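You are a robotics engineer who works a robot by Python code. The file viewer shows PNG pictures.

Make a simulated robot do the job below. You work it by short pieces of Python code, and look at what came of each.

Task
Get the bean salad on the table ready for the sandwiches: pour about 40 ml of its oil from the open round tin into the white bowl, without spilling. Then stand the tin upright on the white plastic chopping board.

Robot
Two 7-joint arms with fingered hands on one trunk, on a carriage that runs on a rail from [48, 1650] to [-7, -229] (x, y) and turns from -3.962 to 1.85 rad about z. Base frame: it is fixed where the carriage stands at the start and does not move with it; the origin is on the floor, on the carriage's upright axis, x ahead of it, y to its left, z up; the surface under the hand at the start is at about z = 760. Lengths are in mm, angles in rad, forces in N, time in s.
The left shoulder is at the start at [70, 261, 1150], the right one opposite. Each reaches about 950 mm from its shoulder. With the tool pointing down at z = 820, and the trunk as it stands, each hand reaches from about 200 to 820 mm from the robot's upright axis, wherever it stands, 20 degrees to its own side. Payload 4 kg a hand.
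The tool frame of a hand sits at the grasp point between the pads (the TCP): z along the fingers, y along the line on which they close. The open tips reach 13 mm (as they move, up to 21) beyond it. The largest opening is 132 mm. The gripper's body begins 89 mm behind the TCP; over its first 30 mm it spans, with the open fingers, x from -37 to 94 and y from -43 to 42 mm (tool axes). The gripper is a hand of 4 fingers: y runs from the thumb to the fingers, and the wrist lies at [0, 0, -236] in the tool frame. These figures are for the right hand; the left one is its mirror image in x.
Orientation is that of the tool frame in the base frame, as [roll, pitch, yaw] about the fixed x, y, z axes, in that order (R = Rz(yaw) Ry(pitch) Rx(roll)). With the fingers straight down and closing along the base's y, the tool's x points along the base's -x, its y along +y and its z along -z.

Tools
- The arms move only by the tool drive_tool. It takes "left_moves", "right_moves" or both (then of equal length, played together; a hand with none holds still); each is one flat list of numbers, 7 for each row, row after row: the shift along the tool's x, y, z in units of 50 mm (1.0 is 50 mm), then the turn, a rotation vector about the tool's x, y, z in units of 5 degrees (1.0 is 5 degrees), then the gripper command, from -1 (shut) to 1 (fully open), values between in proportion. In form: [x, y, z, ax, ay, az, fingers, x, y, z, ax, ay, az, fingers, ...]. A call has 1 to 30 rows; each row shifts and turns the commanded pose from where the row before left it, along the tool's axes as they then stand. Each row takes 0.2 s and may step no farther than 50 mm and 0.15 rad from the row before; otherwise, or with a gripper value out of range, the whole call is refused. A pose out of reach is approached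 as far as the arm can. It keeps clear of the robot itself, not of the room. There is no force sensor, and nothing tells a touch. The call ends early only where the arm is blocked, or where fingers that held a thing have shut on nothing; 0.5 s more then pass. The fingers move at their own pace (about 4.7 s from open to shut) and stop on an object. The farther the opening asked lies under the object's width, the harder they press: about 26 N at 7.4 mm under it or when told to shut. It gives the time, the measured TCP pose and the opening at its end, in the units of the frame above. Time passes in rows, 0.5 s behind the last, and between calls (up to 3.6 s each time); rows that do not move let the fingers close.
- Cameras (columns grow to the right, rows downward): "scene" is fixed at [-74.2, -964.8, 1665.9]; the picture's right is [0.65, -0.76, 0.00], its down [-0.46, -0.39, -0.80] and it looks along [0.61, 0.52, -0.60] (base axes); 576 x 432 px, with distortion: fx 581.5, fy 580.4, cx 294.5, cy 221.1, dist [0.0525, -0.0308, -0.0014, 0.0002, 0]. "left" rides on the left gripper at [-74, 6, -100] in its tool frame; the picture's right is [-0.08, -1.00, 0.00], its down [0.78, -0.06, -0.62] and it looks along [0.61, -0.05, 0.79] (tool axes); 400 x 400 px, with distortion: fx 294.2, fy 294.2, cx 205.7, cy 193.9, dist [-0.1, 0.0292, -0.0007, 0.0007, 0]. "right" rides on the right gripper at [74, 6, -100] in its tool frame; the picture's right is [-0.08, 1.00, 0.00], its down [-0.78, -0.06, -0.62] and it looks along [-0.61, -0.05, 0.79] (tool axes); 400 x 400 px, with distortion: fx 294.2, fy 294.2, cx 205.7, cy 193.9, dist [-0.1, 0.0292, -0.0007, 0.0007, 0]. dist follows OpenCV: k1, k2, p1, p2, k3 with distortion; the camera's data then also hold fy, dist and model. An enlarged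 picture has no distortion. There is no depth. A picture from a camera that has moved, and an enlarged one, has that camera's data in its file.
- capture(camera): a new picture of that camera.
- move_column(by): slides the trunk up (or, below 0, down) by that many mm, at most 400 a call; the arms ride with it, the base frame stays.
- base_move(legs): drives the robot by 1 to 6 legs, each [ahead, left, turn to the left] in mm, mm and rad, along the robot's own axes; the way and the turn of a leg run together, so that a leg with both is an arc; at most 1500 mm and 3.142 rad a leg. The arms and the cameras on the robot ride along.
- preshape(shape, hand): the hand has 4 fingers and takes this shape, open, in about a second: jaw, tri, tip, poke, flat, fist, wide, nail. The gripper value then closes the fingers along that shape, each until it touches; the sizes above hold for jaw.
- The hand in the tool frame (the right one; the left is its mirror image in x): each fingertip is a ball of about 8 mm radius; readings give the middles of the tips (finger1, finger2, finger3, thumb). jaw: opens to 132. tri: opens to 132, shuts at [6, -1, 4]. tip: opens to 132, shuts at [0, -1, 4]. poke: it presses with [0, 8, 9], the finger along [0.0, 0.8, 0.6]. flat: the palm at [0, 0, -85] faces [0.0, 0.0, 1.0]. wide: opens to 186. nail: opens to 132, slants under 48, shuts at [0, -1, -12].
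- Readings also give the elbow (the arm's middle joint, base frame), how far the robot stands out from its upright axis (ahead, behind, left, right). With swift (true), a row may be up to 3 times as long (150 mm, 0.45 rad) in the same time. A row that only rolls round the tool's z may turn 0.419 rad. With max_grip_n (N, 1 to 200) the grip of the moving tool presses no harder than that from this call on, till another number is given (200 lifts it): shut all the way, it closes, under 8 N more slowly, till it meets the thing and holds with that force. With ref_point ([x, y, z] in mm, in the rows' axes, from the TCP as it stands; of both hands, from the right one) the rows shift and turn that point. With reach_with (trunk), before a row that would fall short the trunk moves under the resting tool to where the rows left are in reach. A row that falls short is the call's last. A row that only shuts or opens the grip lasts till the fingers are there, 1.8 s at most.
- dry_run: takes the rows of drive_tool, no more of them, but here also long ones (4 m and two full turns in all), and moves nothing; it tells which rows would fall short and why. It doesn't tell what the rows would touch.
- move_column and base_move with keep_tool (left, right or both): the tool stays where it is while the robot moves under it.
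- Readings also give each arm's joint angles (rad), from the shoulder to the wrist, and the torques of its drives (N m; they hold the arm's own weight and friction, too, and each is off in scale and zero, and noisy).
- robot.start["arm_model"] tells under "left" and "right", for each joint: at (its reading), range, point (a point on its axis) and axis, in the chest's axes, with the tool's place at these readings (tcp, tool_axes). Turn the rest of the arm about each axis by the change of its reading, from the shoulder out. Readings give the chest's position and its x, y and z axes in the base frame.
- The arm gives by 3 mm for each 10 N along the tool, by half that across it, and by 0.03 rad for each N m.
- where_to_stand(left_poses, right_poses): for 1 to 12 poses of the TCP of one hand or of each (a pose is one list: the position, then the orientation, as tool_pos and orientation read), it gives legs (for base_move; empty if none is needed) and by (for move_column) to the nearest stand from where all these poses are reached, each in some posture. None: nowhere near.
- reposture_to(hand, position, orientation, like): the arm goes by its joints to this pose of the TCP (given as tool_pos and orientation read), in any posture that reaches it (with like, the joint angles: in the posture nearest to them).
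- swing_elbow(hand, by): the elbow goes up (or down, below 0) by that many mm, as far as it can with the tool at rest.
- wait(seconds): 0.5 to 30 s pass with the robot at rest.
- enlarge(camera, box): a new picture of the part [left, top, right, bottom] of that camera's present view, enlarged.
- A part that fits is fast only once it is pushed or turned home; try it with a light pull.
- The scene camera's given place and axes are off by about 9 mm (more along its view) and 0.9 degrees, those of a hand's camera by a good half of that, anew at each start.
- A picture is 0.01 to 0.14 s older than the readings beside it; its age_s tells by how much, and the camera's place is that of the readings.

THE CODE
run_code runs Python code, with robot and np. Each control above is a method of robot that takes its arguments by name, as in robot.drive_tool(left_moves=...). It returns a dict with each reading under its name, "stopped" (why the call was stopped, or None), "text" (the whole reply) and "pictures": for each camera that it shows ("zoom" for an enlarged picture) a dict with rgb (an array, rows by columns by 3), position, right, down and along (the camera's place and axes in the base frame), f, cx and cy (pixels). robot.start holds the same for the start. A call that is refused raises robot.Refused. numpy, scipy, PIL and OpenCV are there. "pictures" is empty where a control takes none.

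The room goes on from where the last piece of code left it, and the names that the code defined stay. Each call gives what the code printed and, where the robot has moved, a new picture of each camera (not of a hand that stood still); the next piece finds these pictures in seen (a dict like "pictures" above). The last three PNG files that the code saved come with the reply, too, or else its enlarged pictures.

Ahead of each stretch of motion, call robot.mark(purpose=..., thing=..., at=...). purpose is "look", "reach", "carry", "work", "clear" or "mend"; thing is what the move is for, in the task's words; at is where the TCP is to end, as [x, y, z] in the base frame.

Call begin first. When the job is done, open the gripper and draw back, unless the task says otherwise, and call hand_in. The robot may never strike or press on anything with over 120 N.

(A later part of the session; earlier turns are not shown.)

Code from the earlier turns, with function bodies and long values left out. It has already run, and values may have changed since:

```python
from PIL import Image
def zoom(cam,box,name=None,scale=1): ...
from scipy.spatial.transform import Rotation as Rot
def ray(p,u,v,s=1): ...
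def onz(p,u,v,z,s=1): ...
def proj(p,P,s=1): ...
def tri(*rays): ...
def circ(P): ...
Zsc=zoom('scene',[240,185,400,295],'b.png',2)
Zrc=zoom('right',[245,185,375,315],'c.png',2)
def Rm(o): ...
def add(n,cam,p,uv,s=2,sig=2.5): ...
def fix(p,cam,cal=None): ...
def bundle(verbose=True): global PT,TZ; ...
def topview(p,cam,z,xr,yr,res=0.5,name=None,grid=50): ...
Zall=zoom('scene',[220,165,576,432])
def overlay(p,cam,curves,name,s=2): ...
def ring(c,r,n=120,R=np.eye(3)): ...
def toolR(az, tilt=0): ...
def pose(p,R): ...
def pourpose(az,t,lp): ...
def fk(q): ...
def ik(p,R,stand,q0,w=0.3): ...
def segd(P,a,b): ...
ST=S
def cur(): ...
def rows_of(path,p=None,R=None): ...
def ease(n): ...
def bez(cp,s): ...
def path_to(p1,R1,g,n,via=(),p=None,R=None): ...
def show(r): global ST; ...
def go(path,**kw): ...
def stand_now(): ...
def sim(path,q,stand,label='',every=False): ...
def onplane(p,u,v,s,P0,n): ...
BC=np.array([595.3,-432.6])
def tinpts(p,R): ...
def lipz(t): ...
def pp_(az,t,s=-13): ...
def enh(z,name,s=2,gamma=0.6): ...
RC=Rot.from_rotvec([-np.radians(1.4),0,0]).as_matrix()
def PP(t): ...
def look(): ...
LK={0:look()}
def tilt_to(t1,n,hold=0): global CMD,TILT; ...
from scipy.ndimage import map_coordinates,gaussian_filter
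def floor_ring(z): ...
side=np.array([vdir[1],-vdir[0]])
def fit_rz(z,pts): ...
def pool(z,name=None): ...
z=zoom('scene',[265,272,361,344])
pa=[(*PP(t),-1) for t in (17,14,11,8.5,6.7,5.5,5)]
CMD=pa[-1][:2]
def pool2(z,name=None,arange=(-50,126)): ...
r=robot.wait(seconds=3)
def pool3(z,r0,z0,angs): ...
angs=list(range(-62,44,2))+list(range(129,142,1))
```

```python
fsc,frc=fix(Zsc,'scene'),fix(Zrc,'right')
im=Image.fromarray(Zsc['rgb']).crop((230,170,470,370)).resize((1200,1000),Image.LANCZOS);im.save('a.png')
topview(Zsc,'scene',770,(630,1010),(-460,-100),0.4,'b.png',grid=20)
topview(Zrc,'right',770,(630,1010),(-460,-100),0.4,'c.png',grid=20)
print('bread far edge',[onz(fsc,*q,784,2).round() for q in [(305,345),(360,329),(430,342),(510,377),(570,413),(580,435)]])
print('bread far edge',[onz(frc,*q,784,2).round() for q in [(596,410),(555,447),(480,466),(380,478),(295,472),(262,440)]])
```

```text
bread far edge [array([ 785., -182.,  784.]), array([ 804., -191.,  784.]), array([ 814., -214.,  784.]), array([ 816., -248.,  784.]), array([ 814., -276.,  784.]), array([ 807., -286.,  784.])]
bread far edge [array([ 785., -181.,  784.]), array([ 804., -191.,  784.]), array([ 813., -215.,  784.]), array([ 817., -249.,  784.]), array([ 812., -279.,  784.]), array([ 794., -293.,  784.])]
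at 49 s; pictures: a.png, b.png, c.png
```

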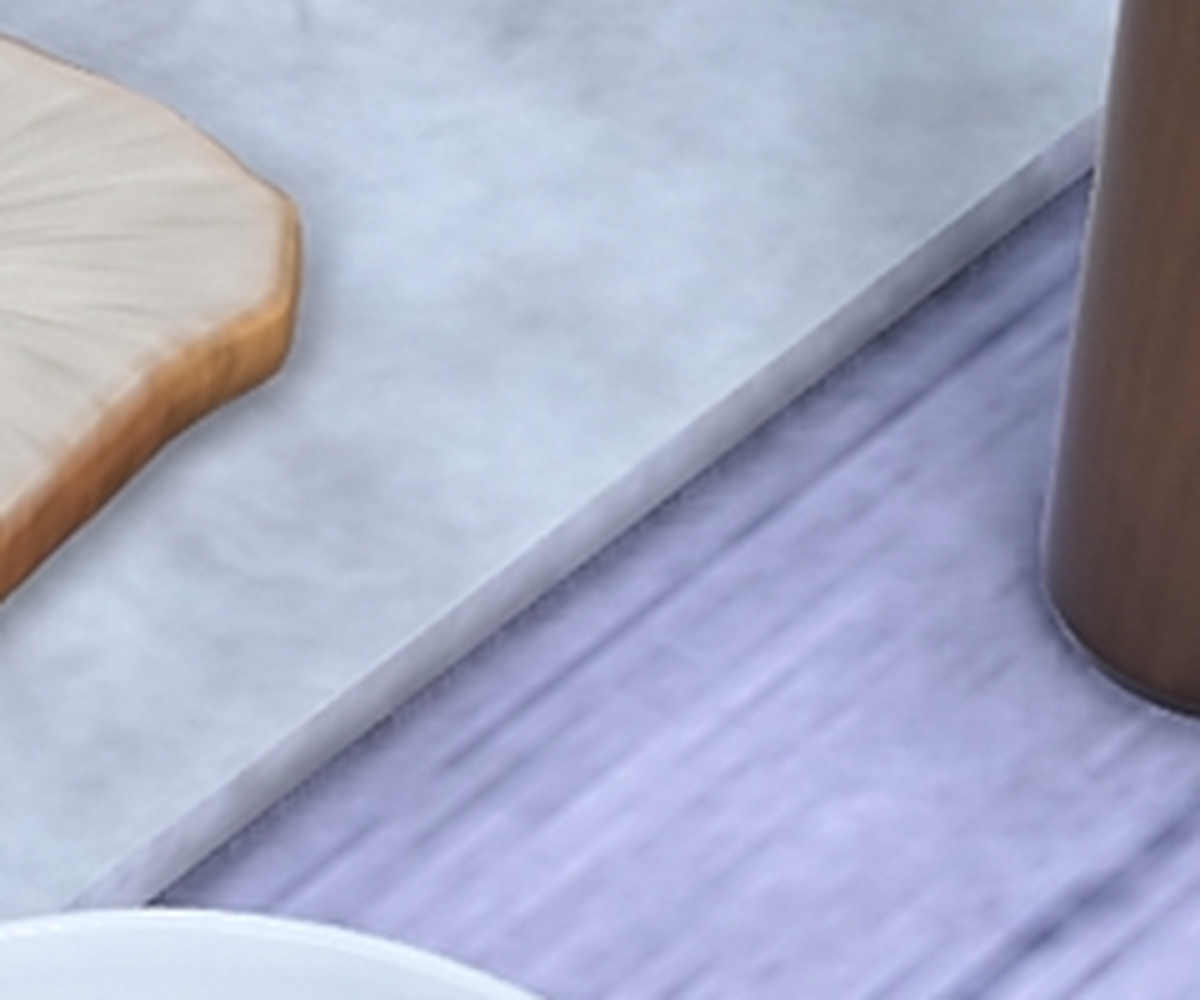

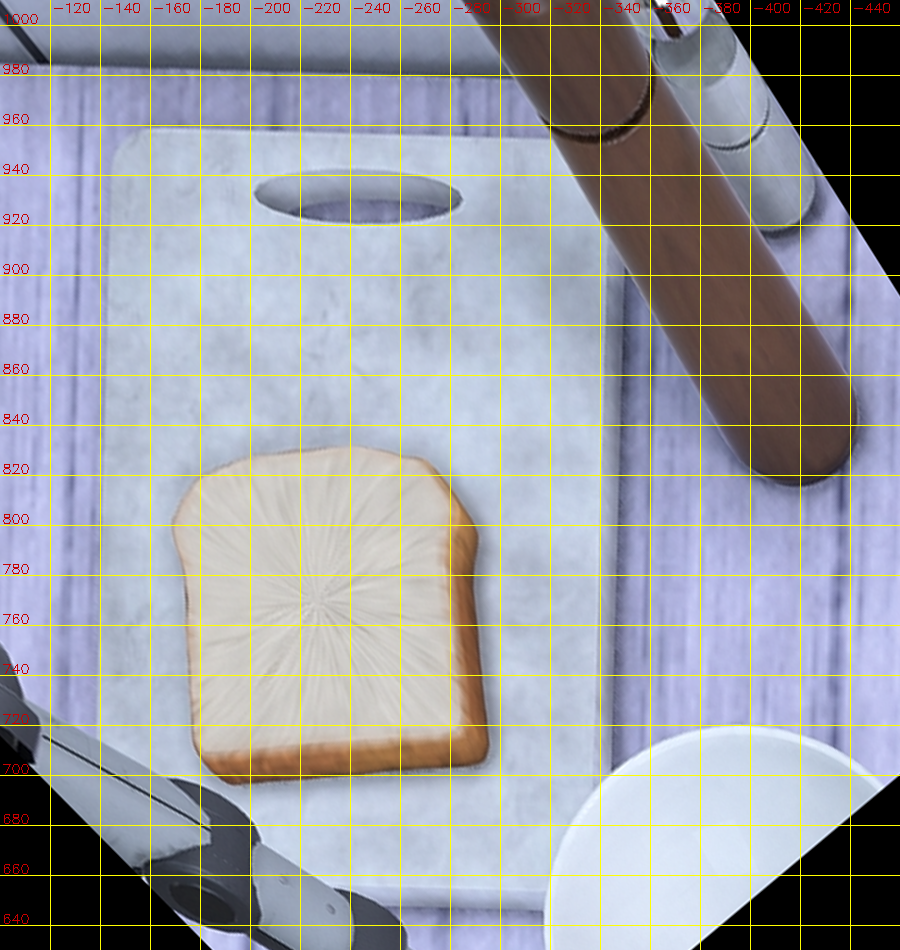

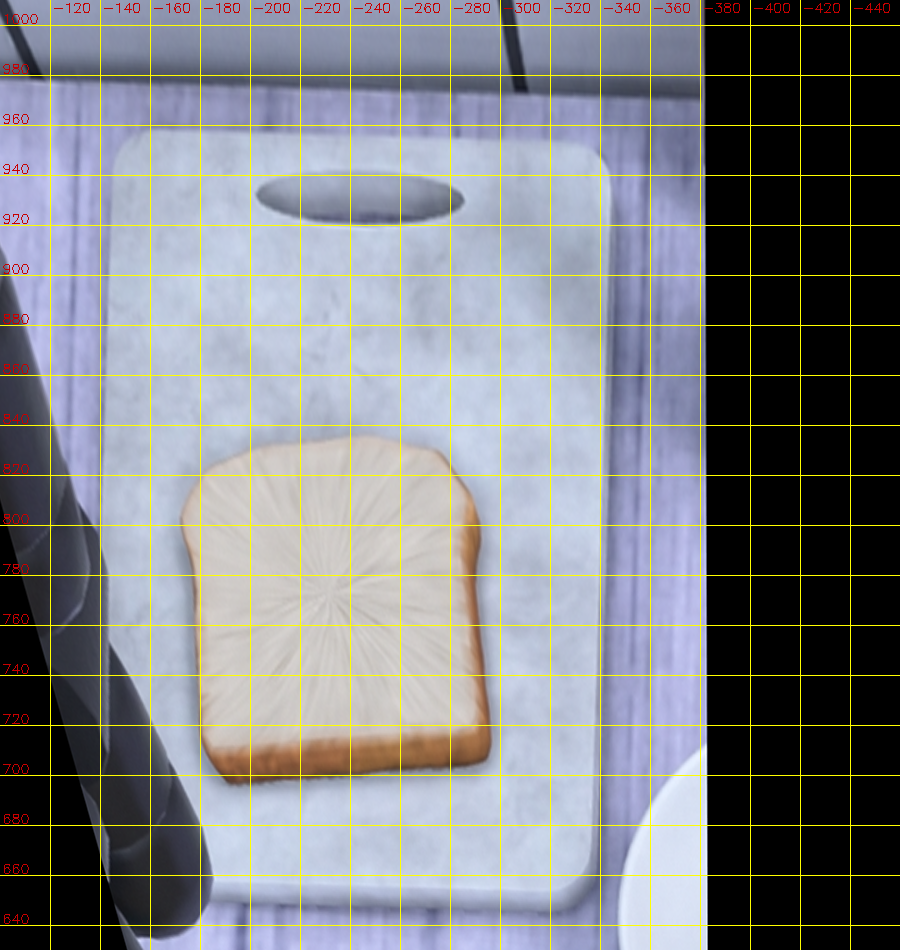

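```python
TG=np.array([875,-243,802.]);AZP=-14
RP=toolR(AZP)@RC
p,R=CMD
st=stand_now();q0=np.array(ST['right_joint angles'])
for Pm,azm in (([640,-345,885],-32),([700,-320,885],-27),([750,-310,885],-23)):
    q=sim(path_to(Pm,toolR(azm)@RC,-1,12,p=p,R=R),q0,st,f'mid {Pm}')
    md=0;me=0
    for s in np.linspace(0,0.52,14)[1:]:
        st2=st.copy();st2[3]+=s;q2,e,pp=ik(Pm,toolR(azm)@RC,st2,q);md=max(md,np.abs(q2-q).max()/0.04);me=max(me,e);q=q2
    print('   keep',q,md,me)
    sim(path_to(TG,RP,-1,20,via=[[875,-243,885]],p=np.array(Pm,float),R=toolR(azm)@RC),q,st2,'   place')
for turn in (0.45,0.52):
    Rz=Rot.from_euler('z',turn).as_matrix();st2=st.copy();st2[3]+=turn
    P1=Rz@(p-st[:3])+st[:3];R1=Rz@R
    sim(path_to(TG,RP,-1,25,via=[[875,-243,880]],p=P1,R=R1),q0,st2,f'place {turn} from {P1.round()}')
```

```text
mid [640, -345, 885] [-0.687  2.441 -0.181  1.624 -0.57   0.716  2.242] err 0.0 maxdq 0.03 elbow [ 404. -429. 1349.] los 265
   keep [ 0.2    2.313 -1.361  1.845 -0.608  0.598  2.04 ] 2.555743830122786 8.762254992440087e-05
   place [-1.022  2.004 -0.171  0.888 -0.375  0.953  1.729] err 0.0 maxdq 0.12 elbow [ 583. -281. 1204.] los 374
mid [700, -320, 885] [-0.855  2.489 -0.044  1.396 -0.485  0.824  2.122] err 0.0 maxdq 0.06 elbow [ 439. -400. 1321.] los 309
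   keep [ 0.066  2.227 -1.171  1.677 -0.573  0.692  1.999] 2.7063235854094034 9.564151624720961e-05
   place [-1.02   2.012 -0.191  0.892 -0.352  0.947  1.72 ] err 0.0 maxdq 0.1 elbow [ 583. -279. 1205.] los 376
mid [750, -310, 885] [-1.     2.531  0.037  1.161 -0.406  0.937  1.994] err 0.0 maxdq 0.09 elbow [ 464. -378. 1290.] los 319
   keep [-0.047  2.148 -1.022  1.495 -0.554  0.793  1.935] 2.9432053061092143 0.00011272950818185198
   place [-1.019  2.015 -0.199  0.894 -0.343  0.945  1.716] err 0.0 maxdq 0.09 elbow [ 584. -278. 1206.] los 377
place 0.45 from [ 660. -119.  871.] [-1.122  2.193 -0.295  0.918 -0.064  0.908  1.616] err 1.7 maxdq 0.16 elbow [ 583. -259. 1215.] los 390
place 0.52 from [666. -72. 871.] [-1.021  2.005 -0.175  0.889 -0.371  0.951  1.727] err 0.0 maxdq 0.07 elbow [ 583. -281. 1204.] los 374
at 49 s; pictures: none, as the robot has not moved
```

```python
robot.mark(purpose='carry',thing='open round tin',at=TG.tolist())
p,R=CMD
pa=path_to([670,-335,884],toolR(-30)@RC,-1,12,via=[p+[25,12,14]],p=p,R=R)
d=robot.dry_run(right_moves=rows_of(pa,*CMD));print(d['text'])
if d['text'].startswith('every row'):
    r=robot.drive_tool(right_moves=rows_of(pa,*CMD));show(r);CMD=pa[-1][:2]
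    if r['stopped'] is None:
        r=robot.base_move(legs=[[0,0,0.52]],keep_tool='right');show(r);print(r['text'][-120:])
    Zq=zoom('scene',[200,230,480,400],'a.png',2)
```

```text
every row is in reach
right fingertips at the last pose, as now bent (base frame): [[673.0, -281.0, 880.0], [695.0, -289.0, 880.0], [713.0, -305.0, 880.0], [641.0, -384.0, 880.0]]
stopped None
time 51.6
right_tool_pos [668.6, -333.0, 882.6]
right_orientation [3.117, 0.005, 2.616]
right_finger_gap 82.3
right_fingertips [[22.8, 46.7, 4.6], [0.1, 51.3, 4.8], [-23.1, 46.2, 4.6], [0.5, -57.7, 2.8]]
right_joint angles [-0.777, 2.396, -0.024, 1.499, -0.66, 0.813, 2.278]
right_joint torques [28.95, 13.23, 6.16, -3.94, 0.45, -0.02, 0.14]
right_elbow [418.1, -431.4, 1323.3]
robot x, y, heading [-2.4, -16.6, 0.294]
chest position [-0.3, -20.9, 1148.5]
stopped None
time 56.2
right_tool_pos [668.9, -332.8, 882.8]
right_orientation [3.114, 0.004, 2.623]
right_finger_gap 82.3
right_fingertips [[22.8, 46.7, 4.6], [0.1, 51.3, 4.8], [-23.1, 46.2, 4.6], [0.5, -57.7, 2.8]]
right_joint angles [0.251, 2.236, -1.279, 1.747, -0.737, 0.698, 2.133]
right_joint torques [3.49, 26.7, 7.05, -3.62, 0.37, -0.06, 0.0]
right_elbow [432.6, -397.6, 1352.0]
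robot x, y, heading [0.4, -26.5, 0.805]
chest position [-0.1, -21.0, 1150.0]
t position: [-0.1, -21.0, 1150.0]
chest axes: [[0.6906, 0.7233, -0.0002], [-0.7233, 0.6906, 0.0], [0.0001, 0.0001, 1.0]]
at 56 s; pictures: scene, right, left, a.png
```

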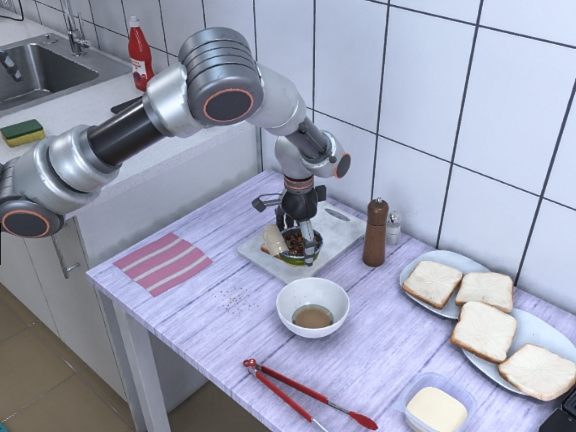

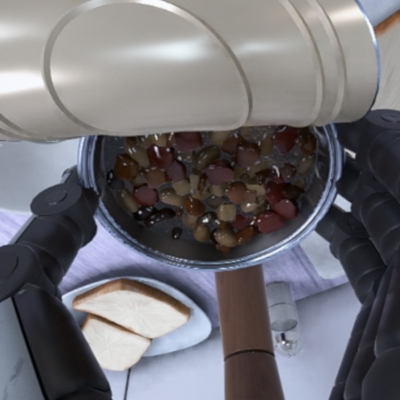

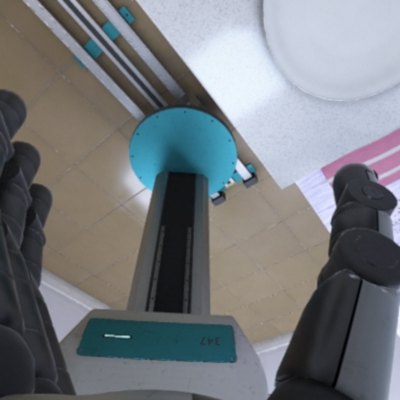

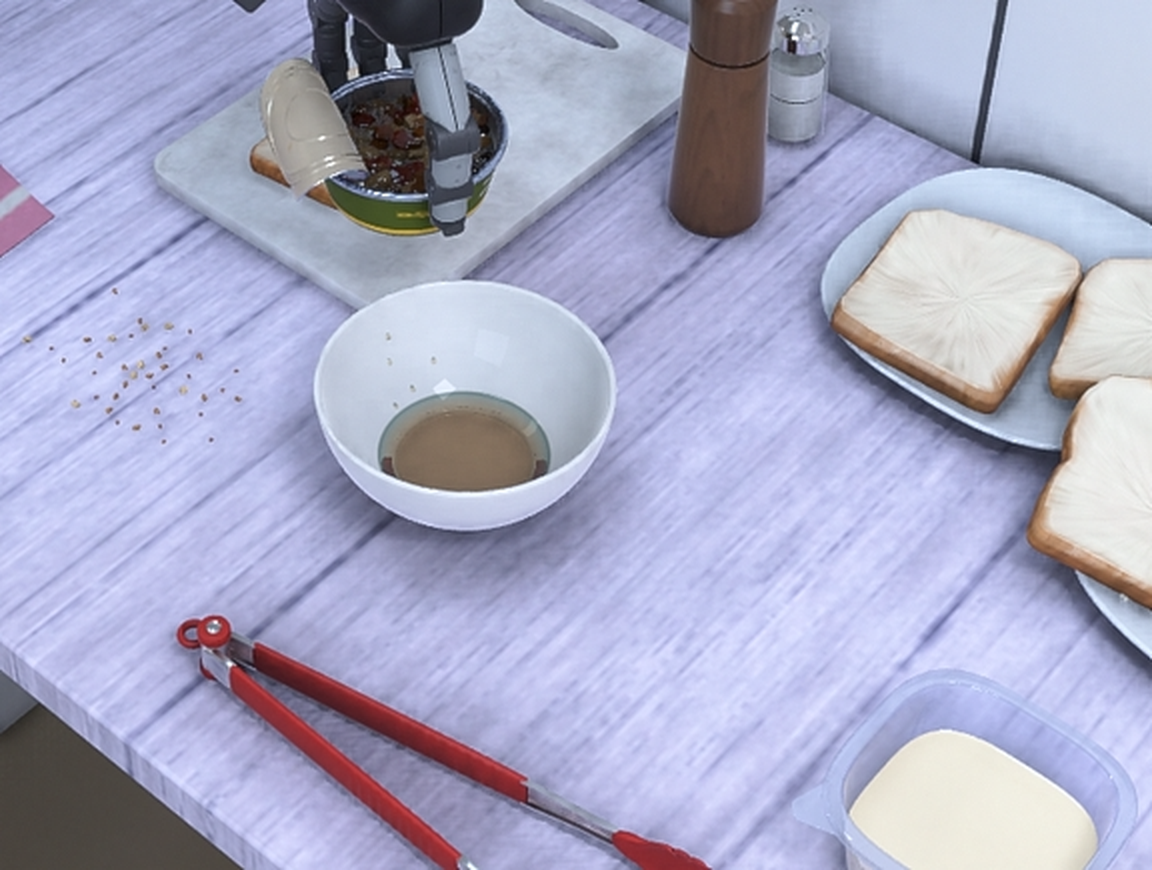

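```python
robot.mark(purpose='carry',thing='open round tin',at=TG.tolist())
pa=path_to(TG+[0,0,20],RP,-1,17,via=[[780,-255,880],[875,-243,875]])
d=robot.dry_run(right_moves=rows_of(pa+[(TG-[0,0,3],RP,-1)]));print(d['text'])
if d['text'].startswith('every row'):
    r=go(pa)
    Zp=zoom('scene',[270,160,390,270],'a.png',2)
```

```text
every row is in reach
right fingertips at the last pose, as now bent (base frame): [[865.0, -193.0, 796.0], [888.0, -195.0, 796.0], [909.0, -205.0, 796.0], [862.0, -300.0, 795.0]]
stopped None
time 59.9
right_tool_pos [876.6, -243.4, 822.3]
right_orientation [3.116, 0.003, 2.897]
right_finger_gap 82.3
right_fingertips [[22.8, 46.7, 4.6], [0.1, 51.3, 4.8], [-23.1, 46.2, 4.6], [0.5, -57.7, 2.8]]
right_joint angles [-0.941, 1.941, -0.063, 0.874, -0.588, 1.03, 1.813]
right_joint torques [19.37, 19.08, 6.02, -4.91, 0.49, 0.06, 0.1]
right_elbow [574.0, -300.3, 1204.8]
robot x, y, heading [0.4, -26.5, 0.805]
chest position [0.1, -21.1, 1149.8]
at 60 s; pictures: scene, right, a.png
```

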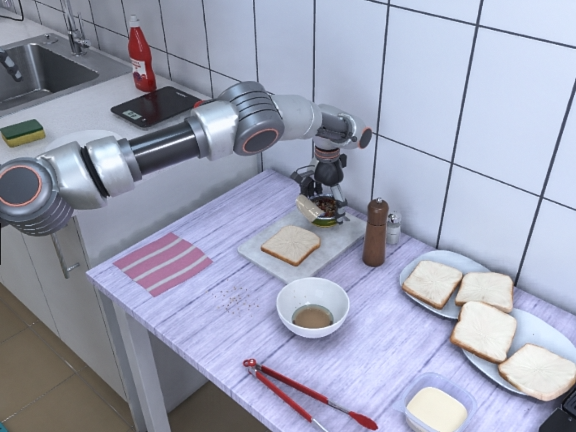

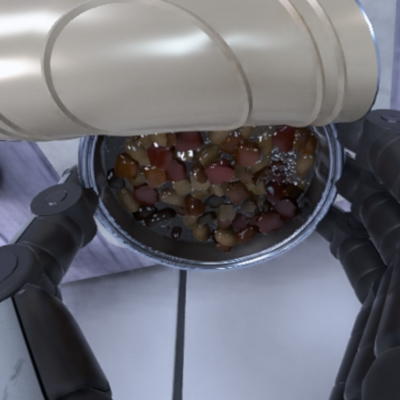

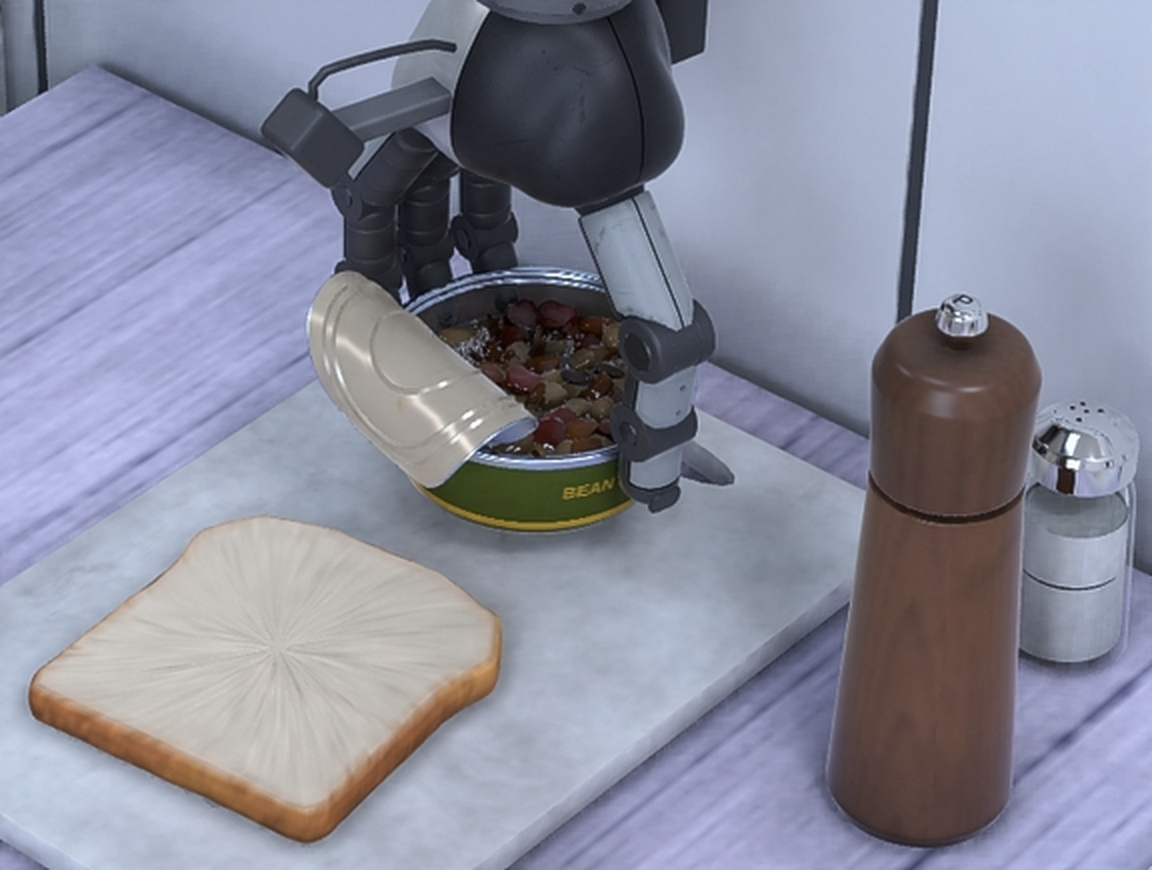

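```python
p,R=cur()
c=p+R@np.array([-1.5,0,-4.5])
overlay(Zp,'scene',[ring(c,52.6),ring(c-[0,0,35],42.5),ring([c[0],c[1],769],42.5)],'b.png')
robot.mark(purpose='carry',thing='open round tin',at=[p[0],p[1],801])
r=go(path_to([p[0]-0.5,p[1],800.8],R,-1,9))
Zp2=zoom('scene',[270,160,390,270],'a.png',2)
Zr20=zoom('right',[30,90,370,400],'c.png',3)
```

```text
stopped None
time 61.9
right_tool_pos [876.2, -243.3, 803.0]
right_orientation [3.117, 0.002, 2.897]
right_finger_gap 82.3
right_fingertips [[22.8, 46.7, 4.6], [0.1, 51.3, 4.8], [-23.1, 46.2, 4.6], [0.5, -57.7, 2.8]]
right_joint angles [-1.042, 1.948, -0.021, 0.855, -0.536, 0.997, 1.789]
right_joint torques [16.32, 15.33, 4.63, -4.87, 0.36, 0.2, 0.05]
right_elbow [578.1, -293.0, 1193.2]
robot x, y, heading [0.4, -26.5, 0.805]
chest position [-0.6, -21.0, 1149.9]
at 62 s; pictures: scene, right, b.png, a.png, c.png
```

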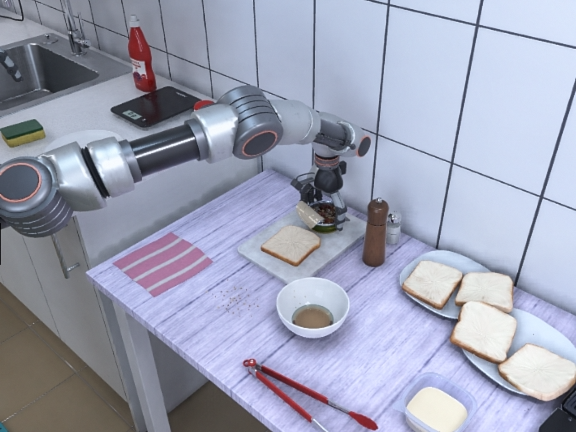

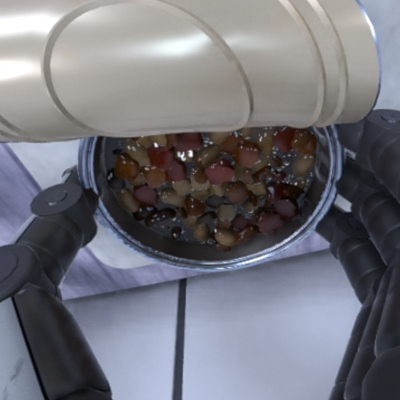

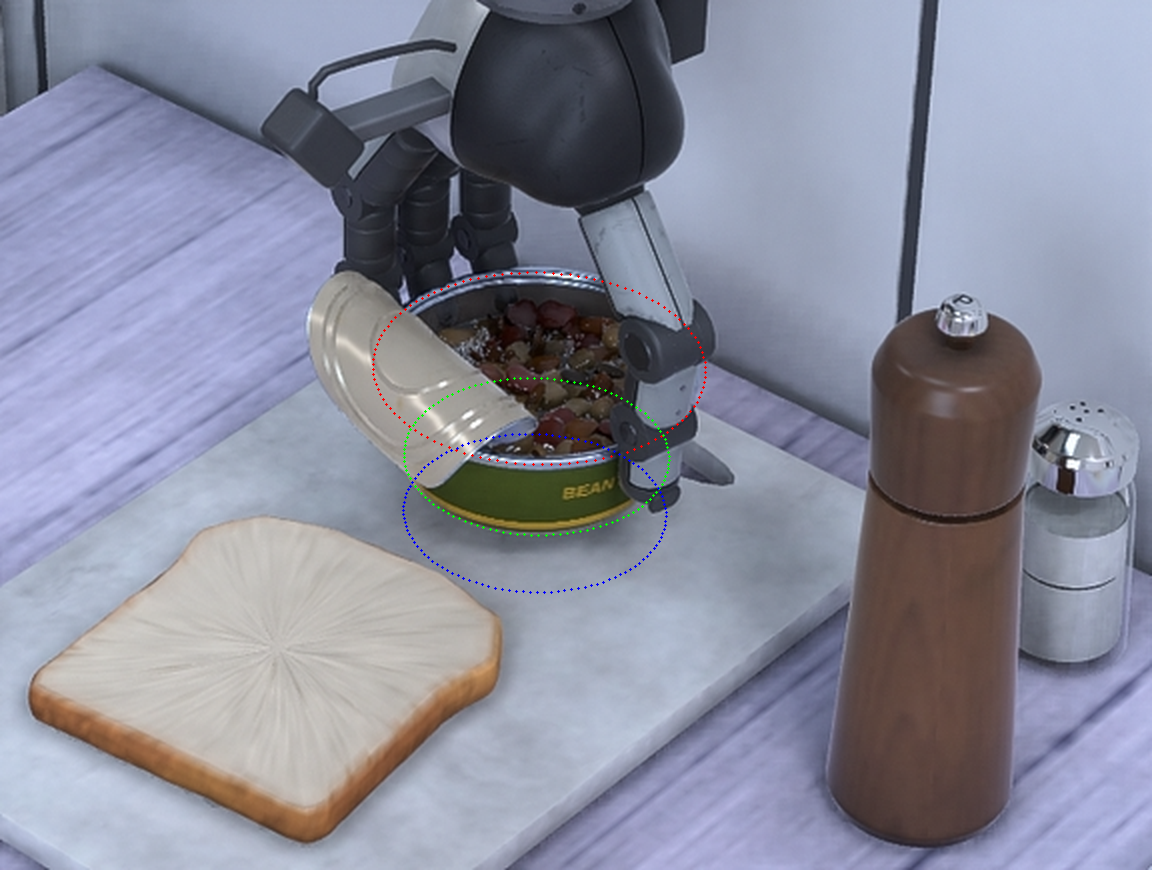

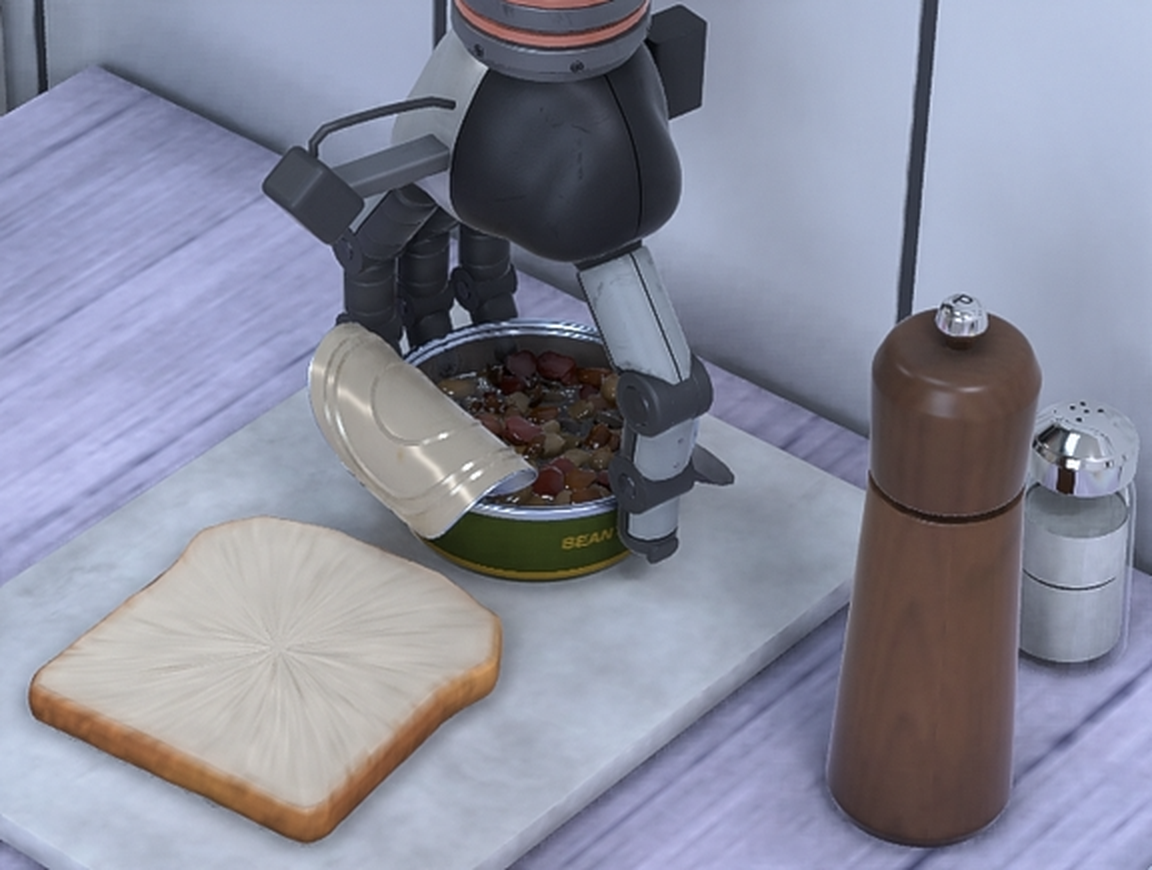

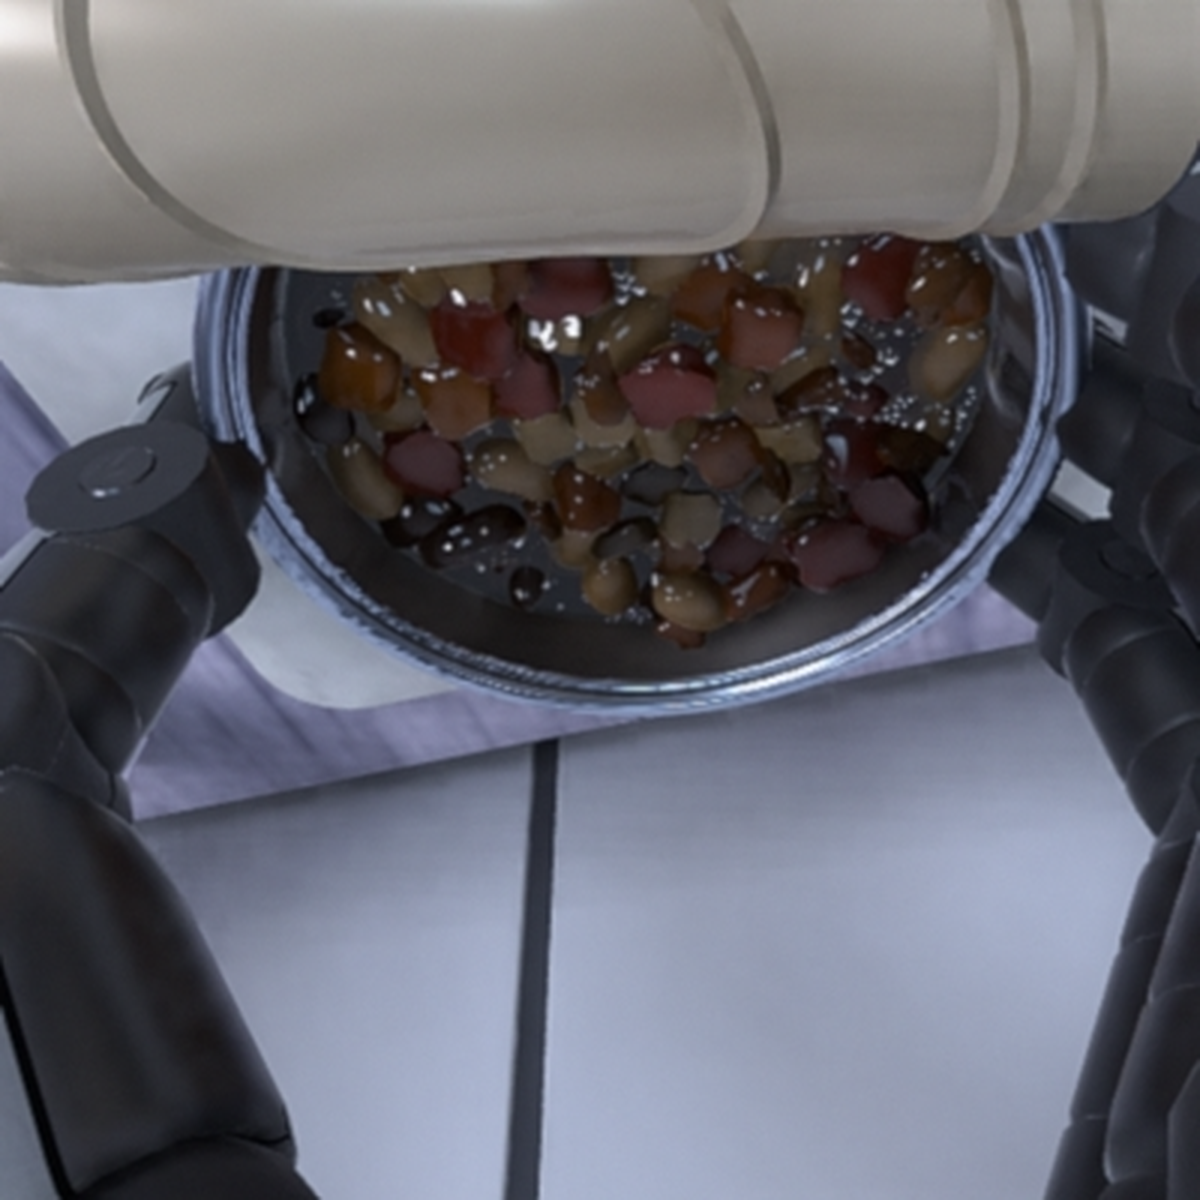

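```python
END=[760,-240,975]
robot.mark(purpose='clear',thing='open round tin',at=END)
r=robot.drive_tool(right_moves=[0,0,0,0,0,0,1]);show(r)
Zp3=zoom('scene',[270,160,390,270],'a.png',2)
if r['right_finger_gap']>125:
    p,R=cur()
    pa=path_to(END,toolR(AZP),1,12,via=[p+[0,0,100],p+[0,0,160]])
    r=go(pa)
    Zp4=zoom('scene',[255,170,395,285],'b.png',2)
    Zb5=zoom('scene',[265,272,361,344],'c.png',2)
    print(pool3(Zb5,44,777.2,list(range(-62,142,2))))
```

```text
stopped None
time 63.6
right_tool_pos [874.6, -246.1, 800.6]
right_orientation [3.115, 0.002, 2.895]
right_finger_gap 131.7
right_fingertips [[22.6, 73.4, 5.2], [0.1, 72.7, 6.0], [-23.6, 74.8, 4.5], [-0.2, -75.1, 3.6]]
right_joint angles [-1.04, 1.944, -0.023, 0.859, -0.538, 0.991, 1.789]
right_joint torques [17.78, 16.05, 5.26, -5.03, 0.42, -0.03, -0.01]
right_elbow [577.4, -295.1, 1191.1]
robot x, y, heading [0.4, -26.5, 0.805]
chest position [-0.2, -21.2, 1149.8]
stopped None
time 66.5
right_tool_pos [760.3, -237.8, 975.0]
right_orientation [-3.14, 0.0, 2.897]
right_finger_gap 131.4
right_fingertips [[22.6, 73.4, 5.2], [-0.2, 74.4, 5.6], [-23.6, 74.8, 4.5], [0.1, -75.1, 3.6]]
right_joint angles [0.087, 2.126, -0.7, 1.457, -0.887, 1.141, 2.129]
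right_joint torques [11.14, 27.09, 8.64, -4.24, 0.57, 0.11, 0.0]
right_elbow [482.3, -369.4, 1331.6]
robot x, y, heading [0.4, -26.5, 0.805]
chest position [-0.2, -21.3, 1150.4]
(array([ 43.742, 777.11 ,  -0.043]), np.float64(0.05970278119266226))
at 66 s; pictures: scene, right, a.png, b.png, c.png
```

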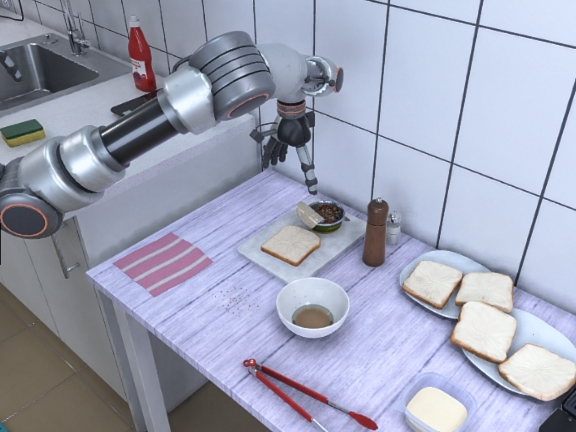

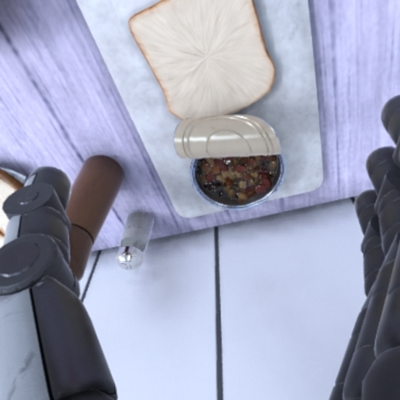

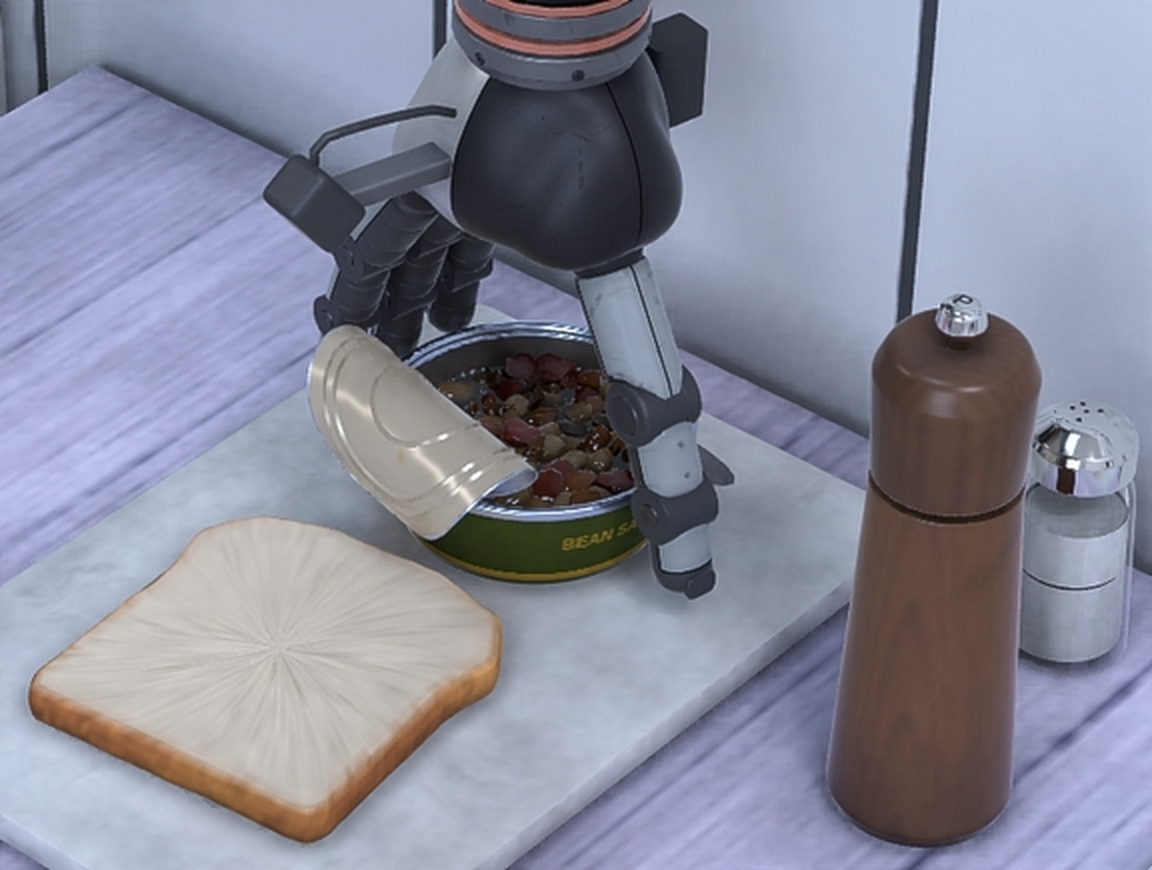

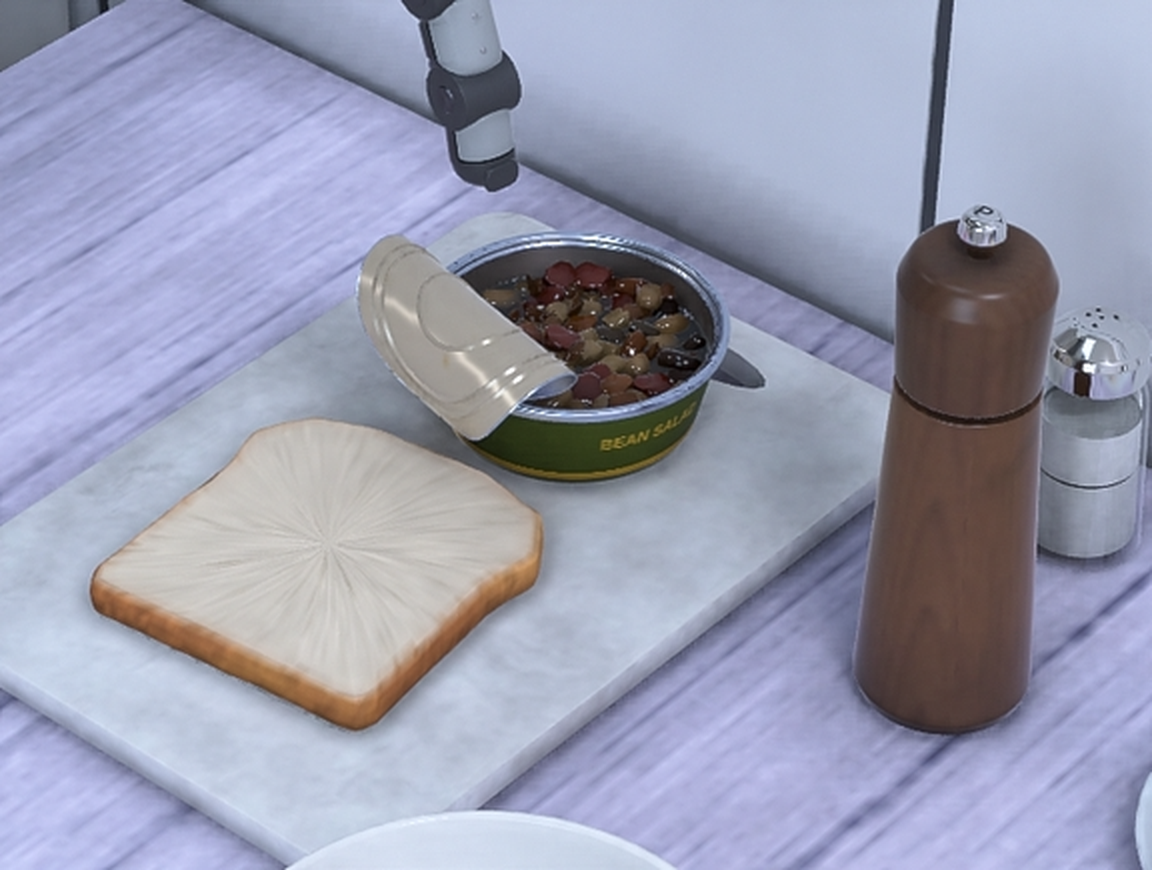

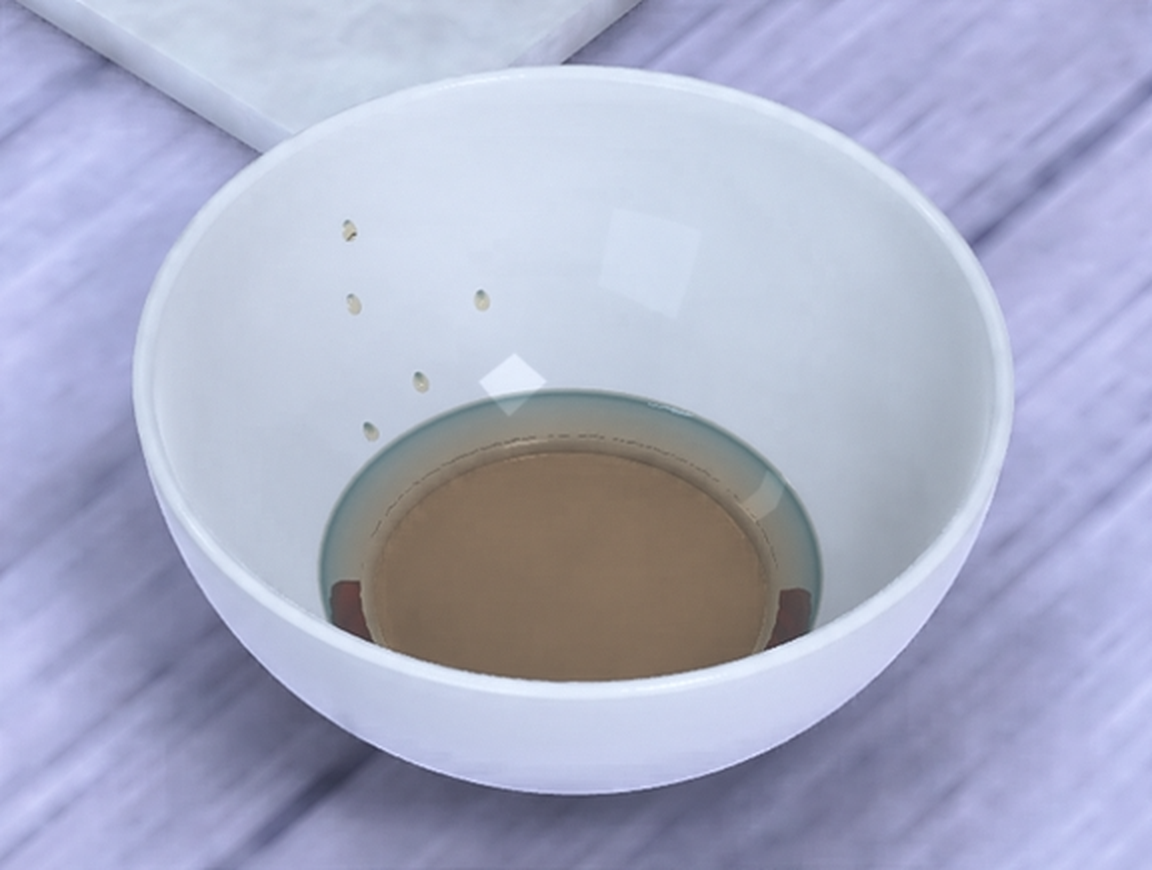

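```python
Zall2=zoom('scene',[220,165,576,432],'a.png',2)
a=gaussian_filter(Zall['rgb'].astype(float),(1,1,0));b=gaussian_filter(Zall2['rgb'].astype(float),(1,1,0))
b*=np.median(a,(0,1))/np.median(b,(0,1))
Image.fromarray(np.clip(np.abs(a-b)*5,0,255).astype(np.uint8)).resize((1152,870)).save('b.png')
zoom('scene',[195,270,315,390],'c.png',2)
zz=np.linspace(768.1,777.1,200)
print('ml',np.pi*np.mean(np.interp(zz,[768.1,769.8,770.4,777.1],[34.3,34.3,35.3,43.75])**2)*9/1000)
```

```text
ml 41.58489701566273
at 66 s; pictures: a.png, b.png, c.png
```

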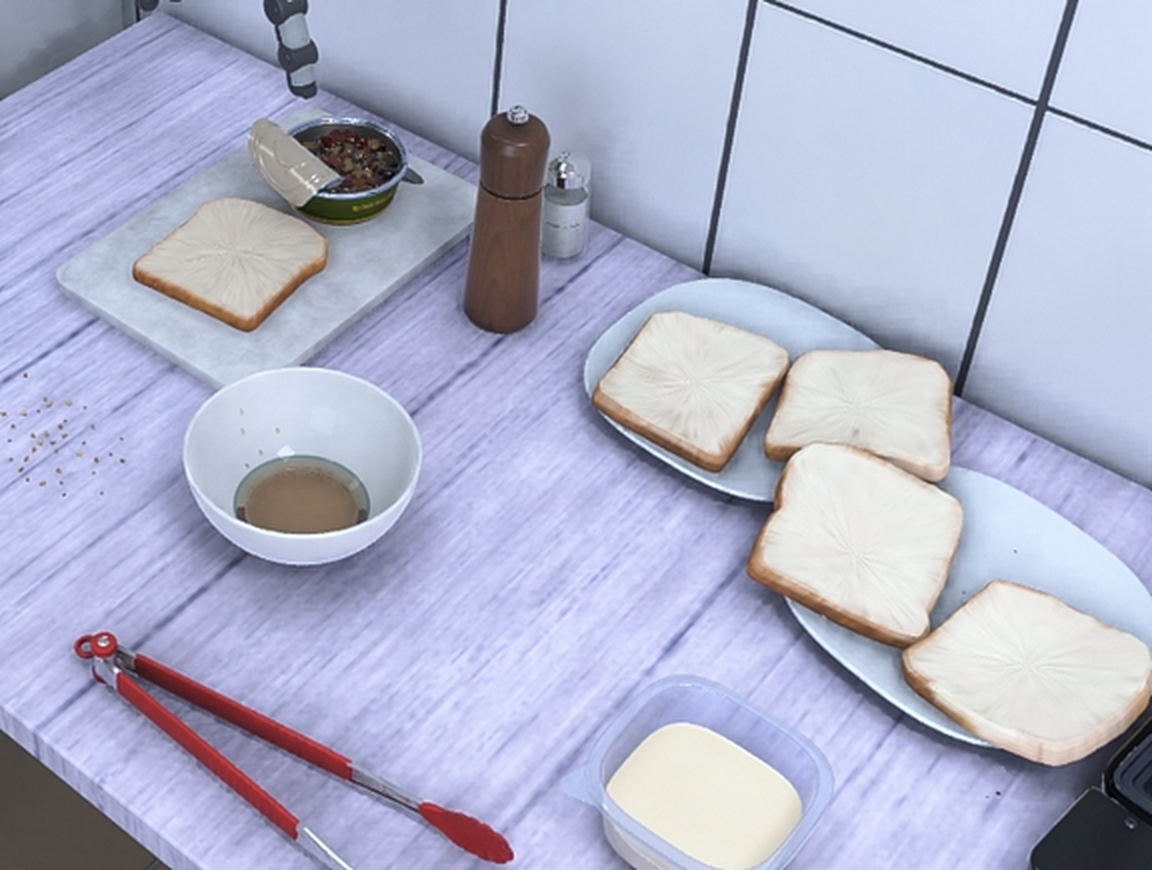

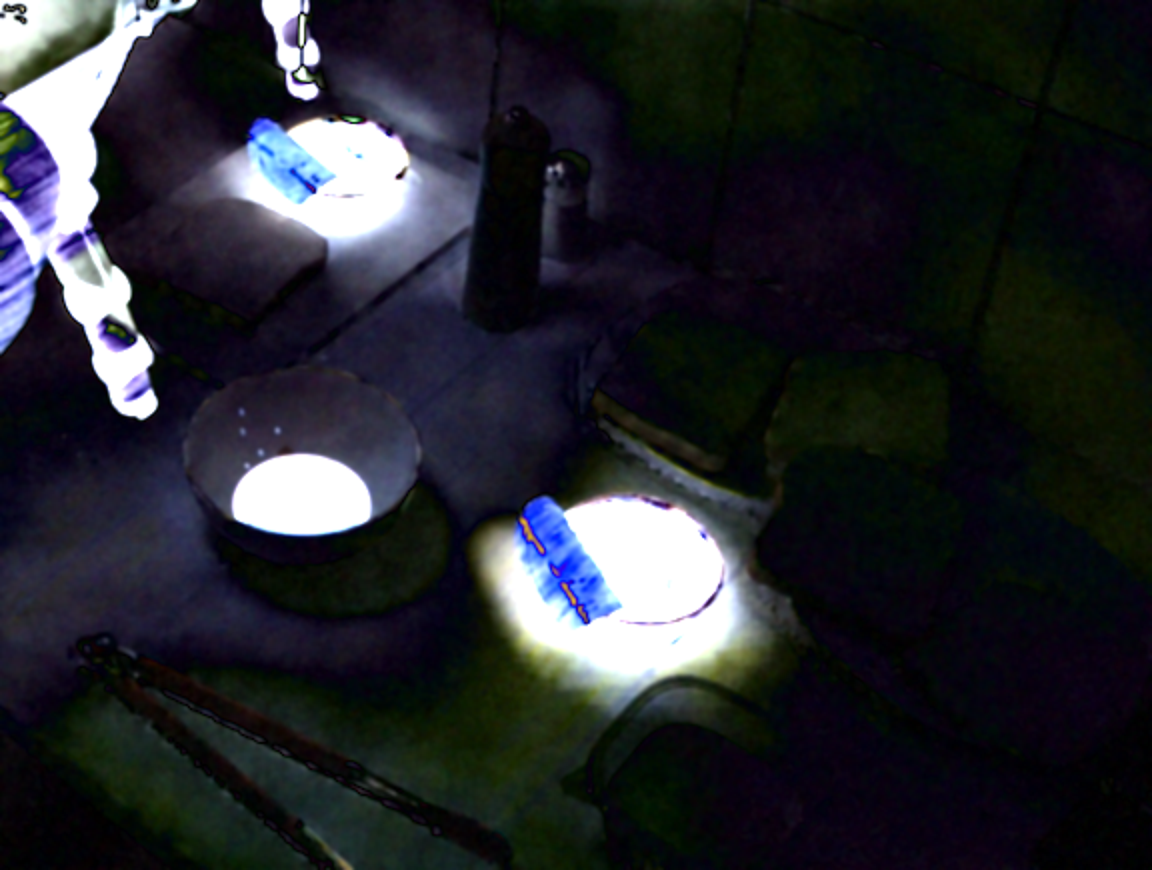

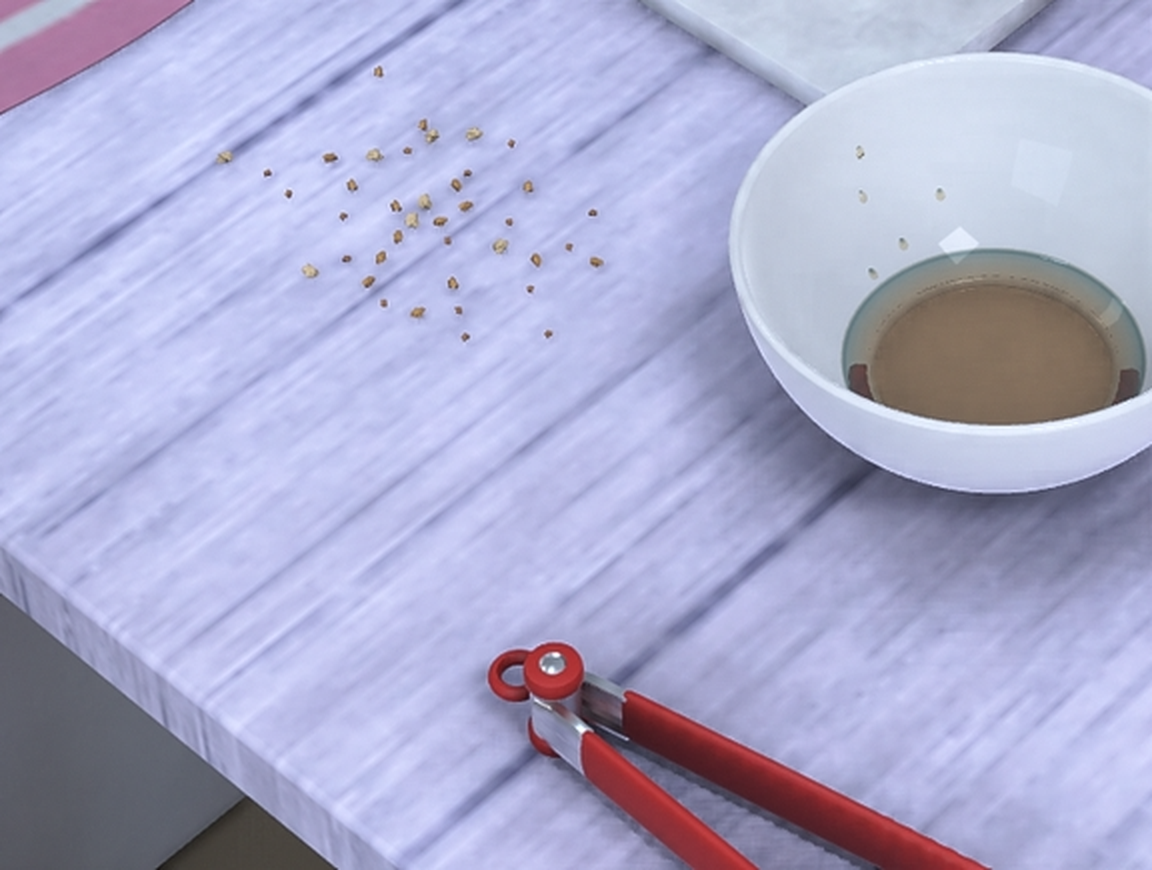

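Request:
hand_in()

```text
Handed in.
```

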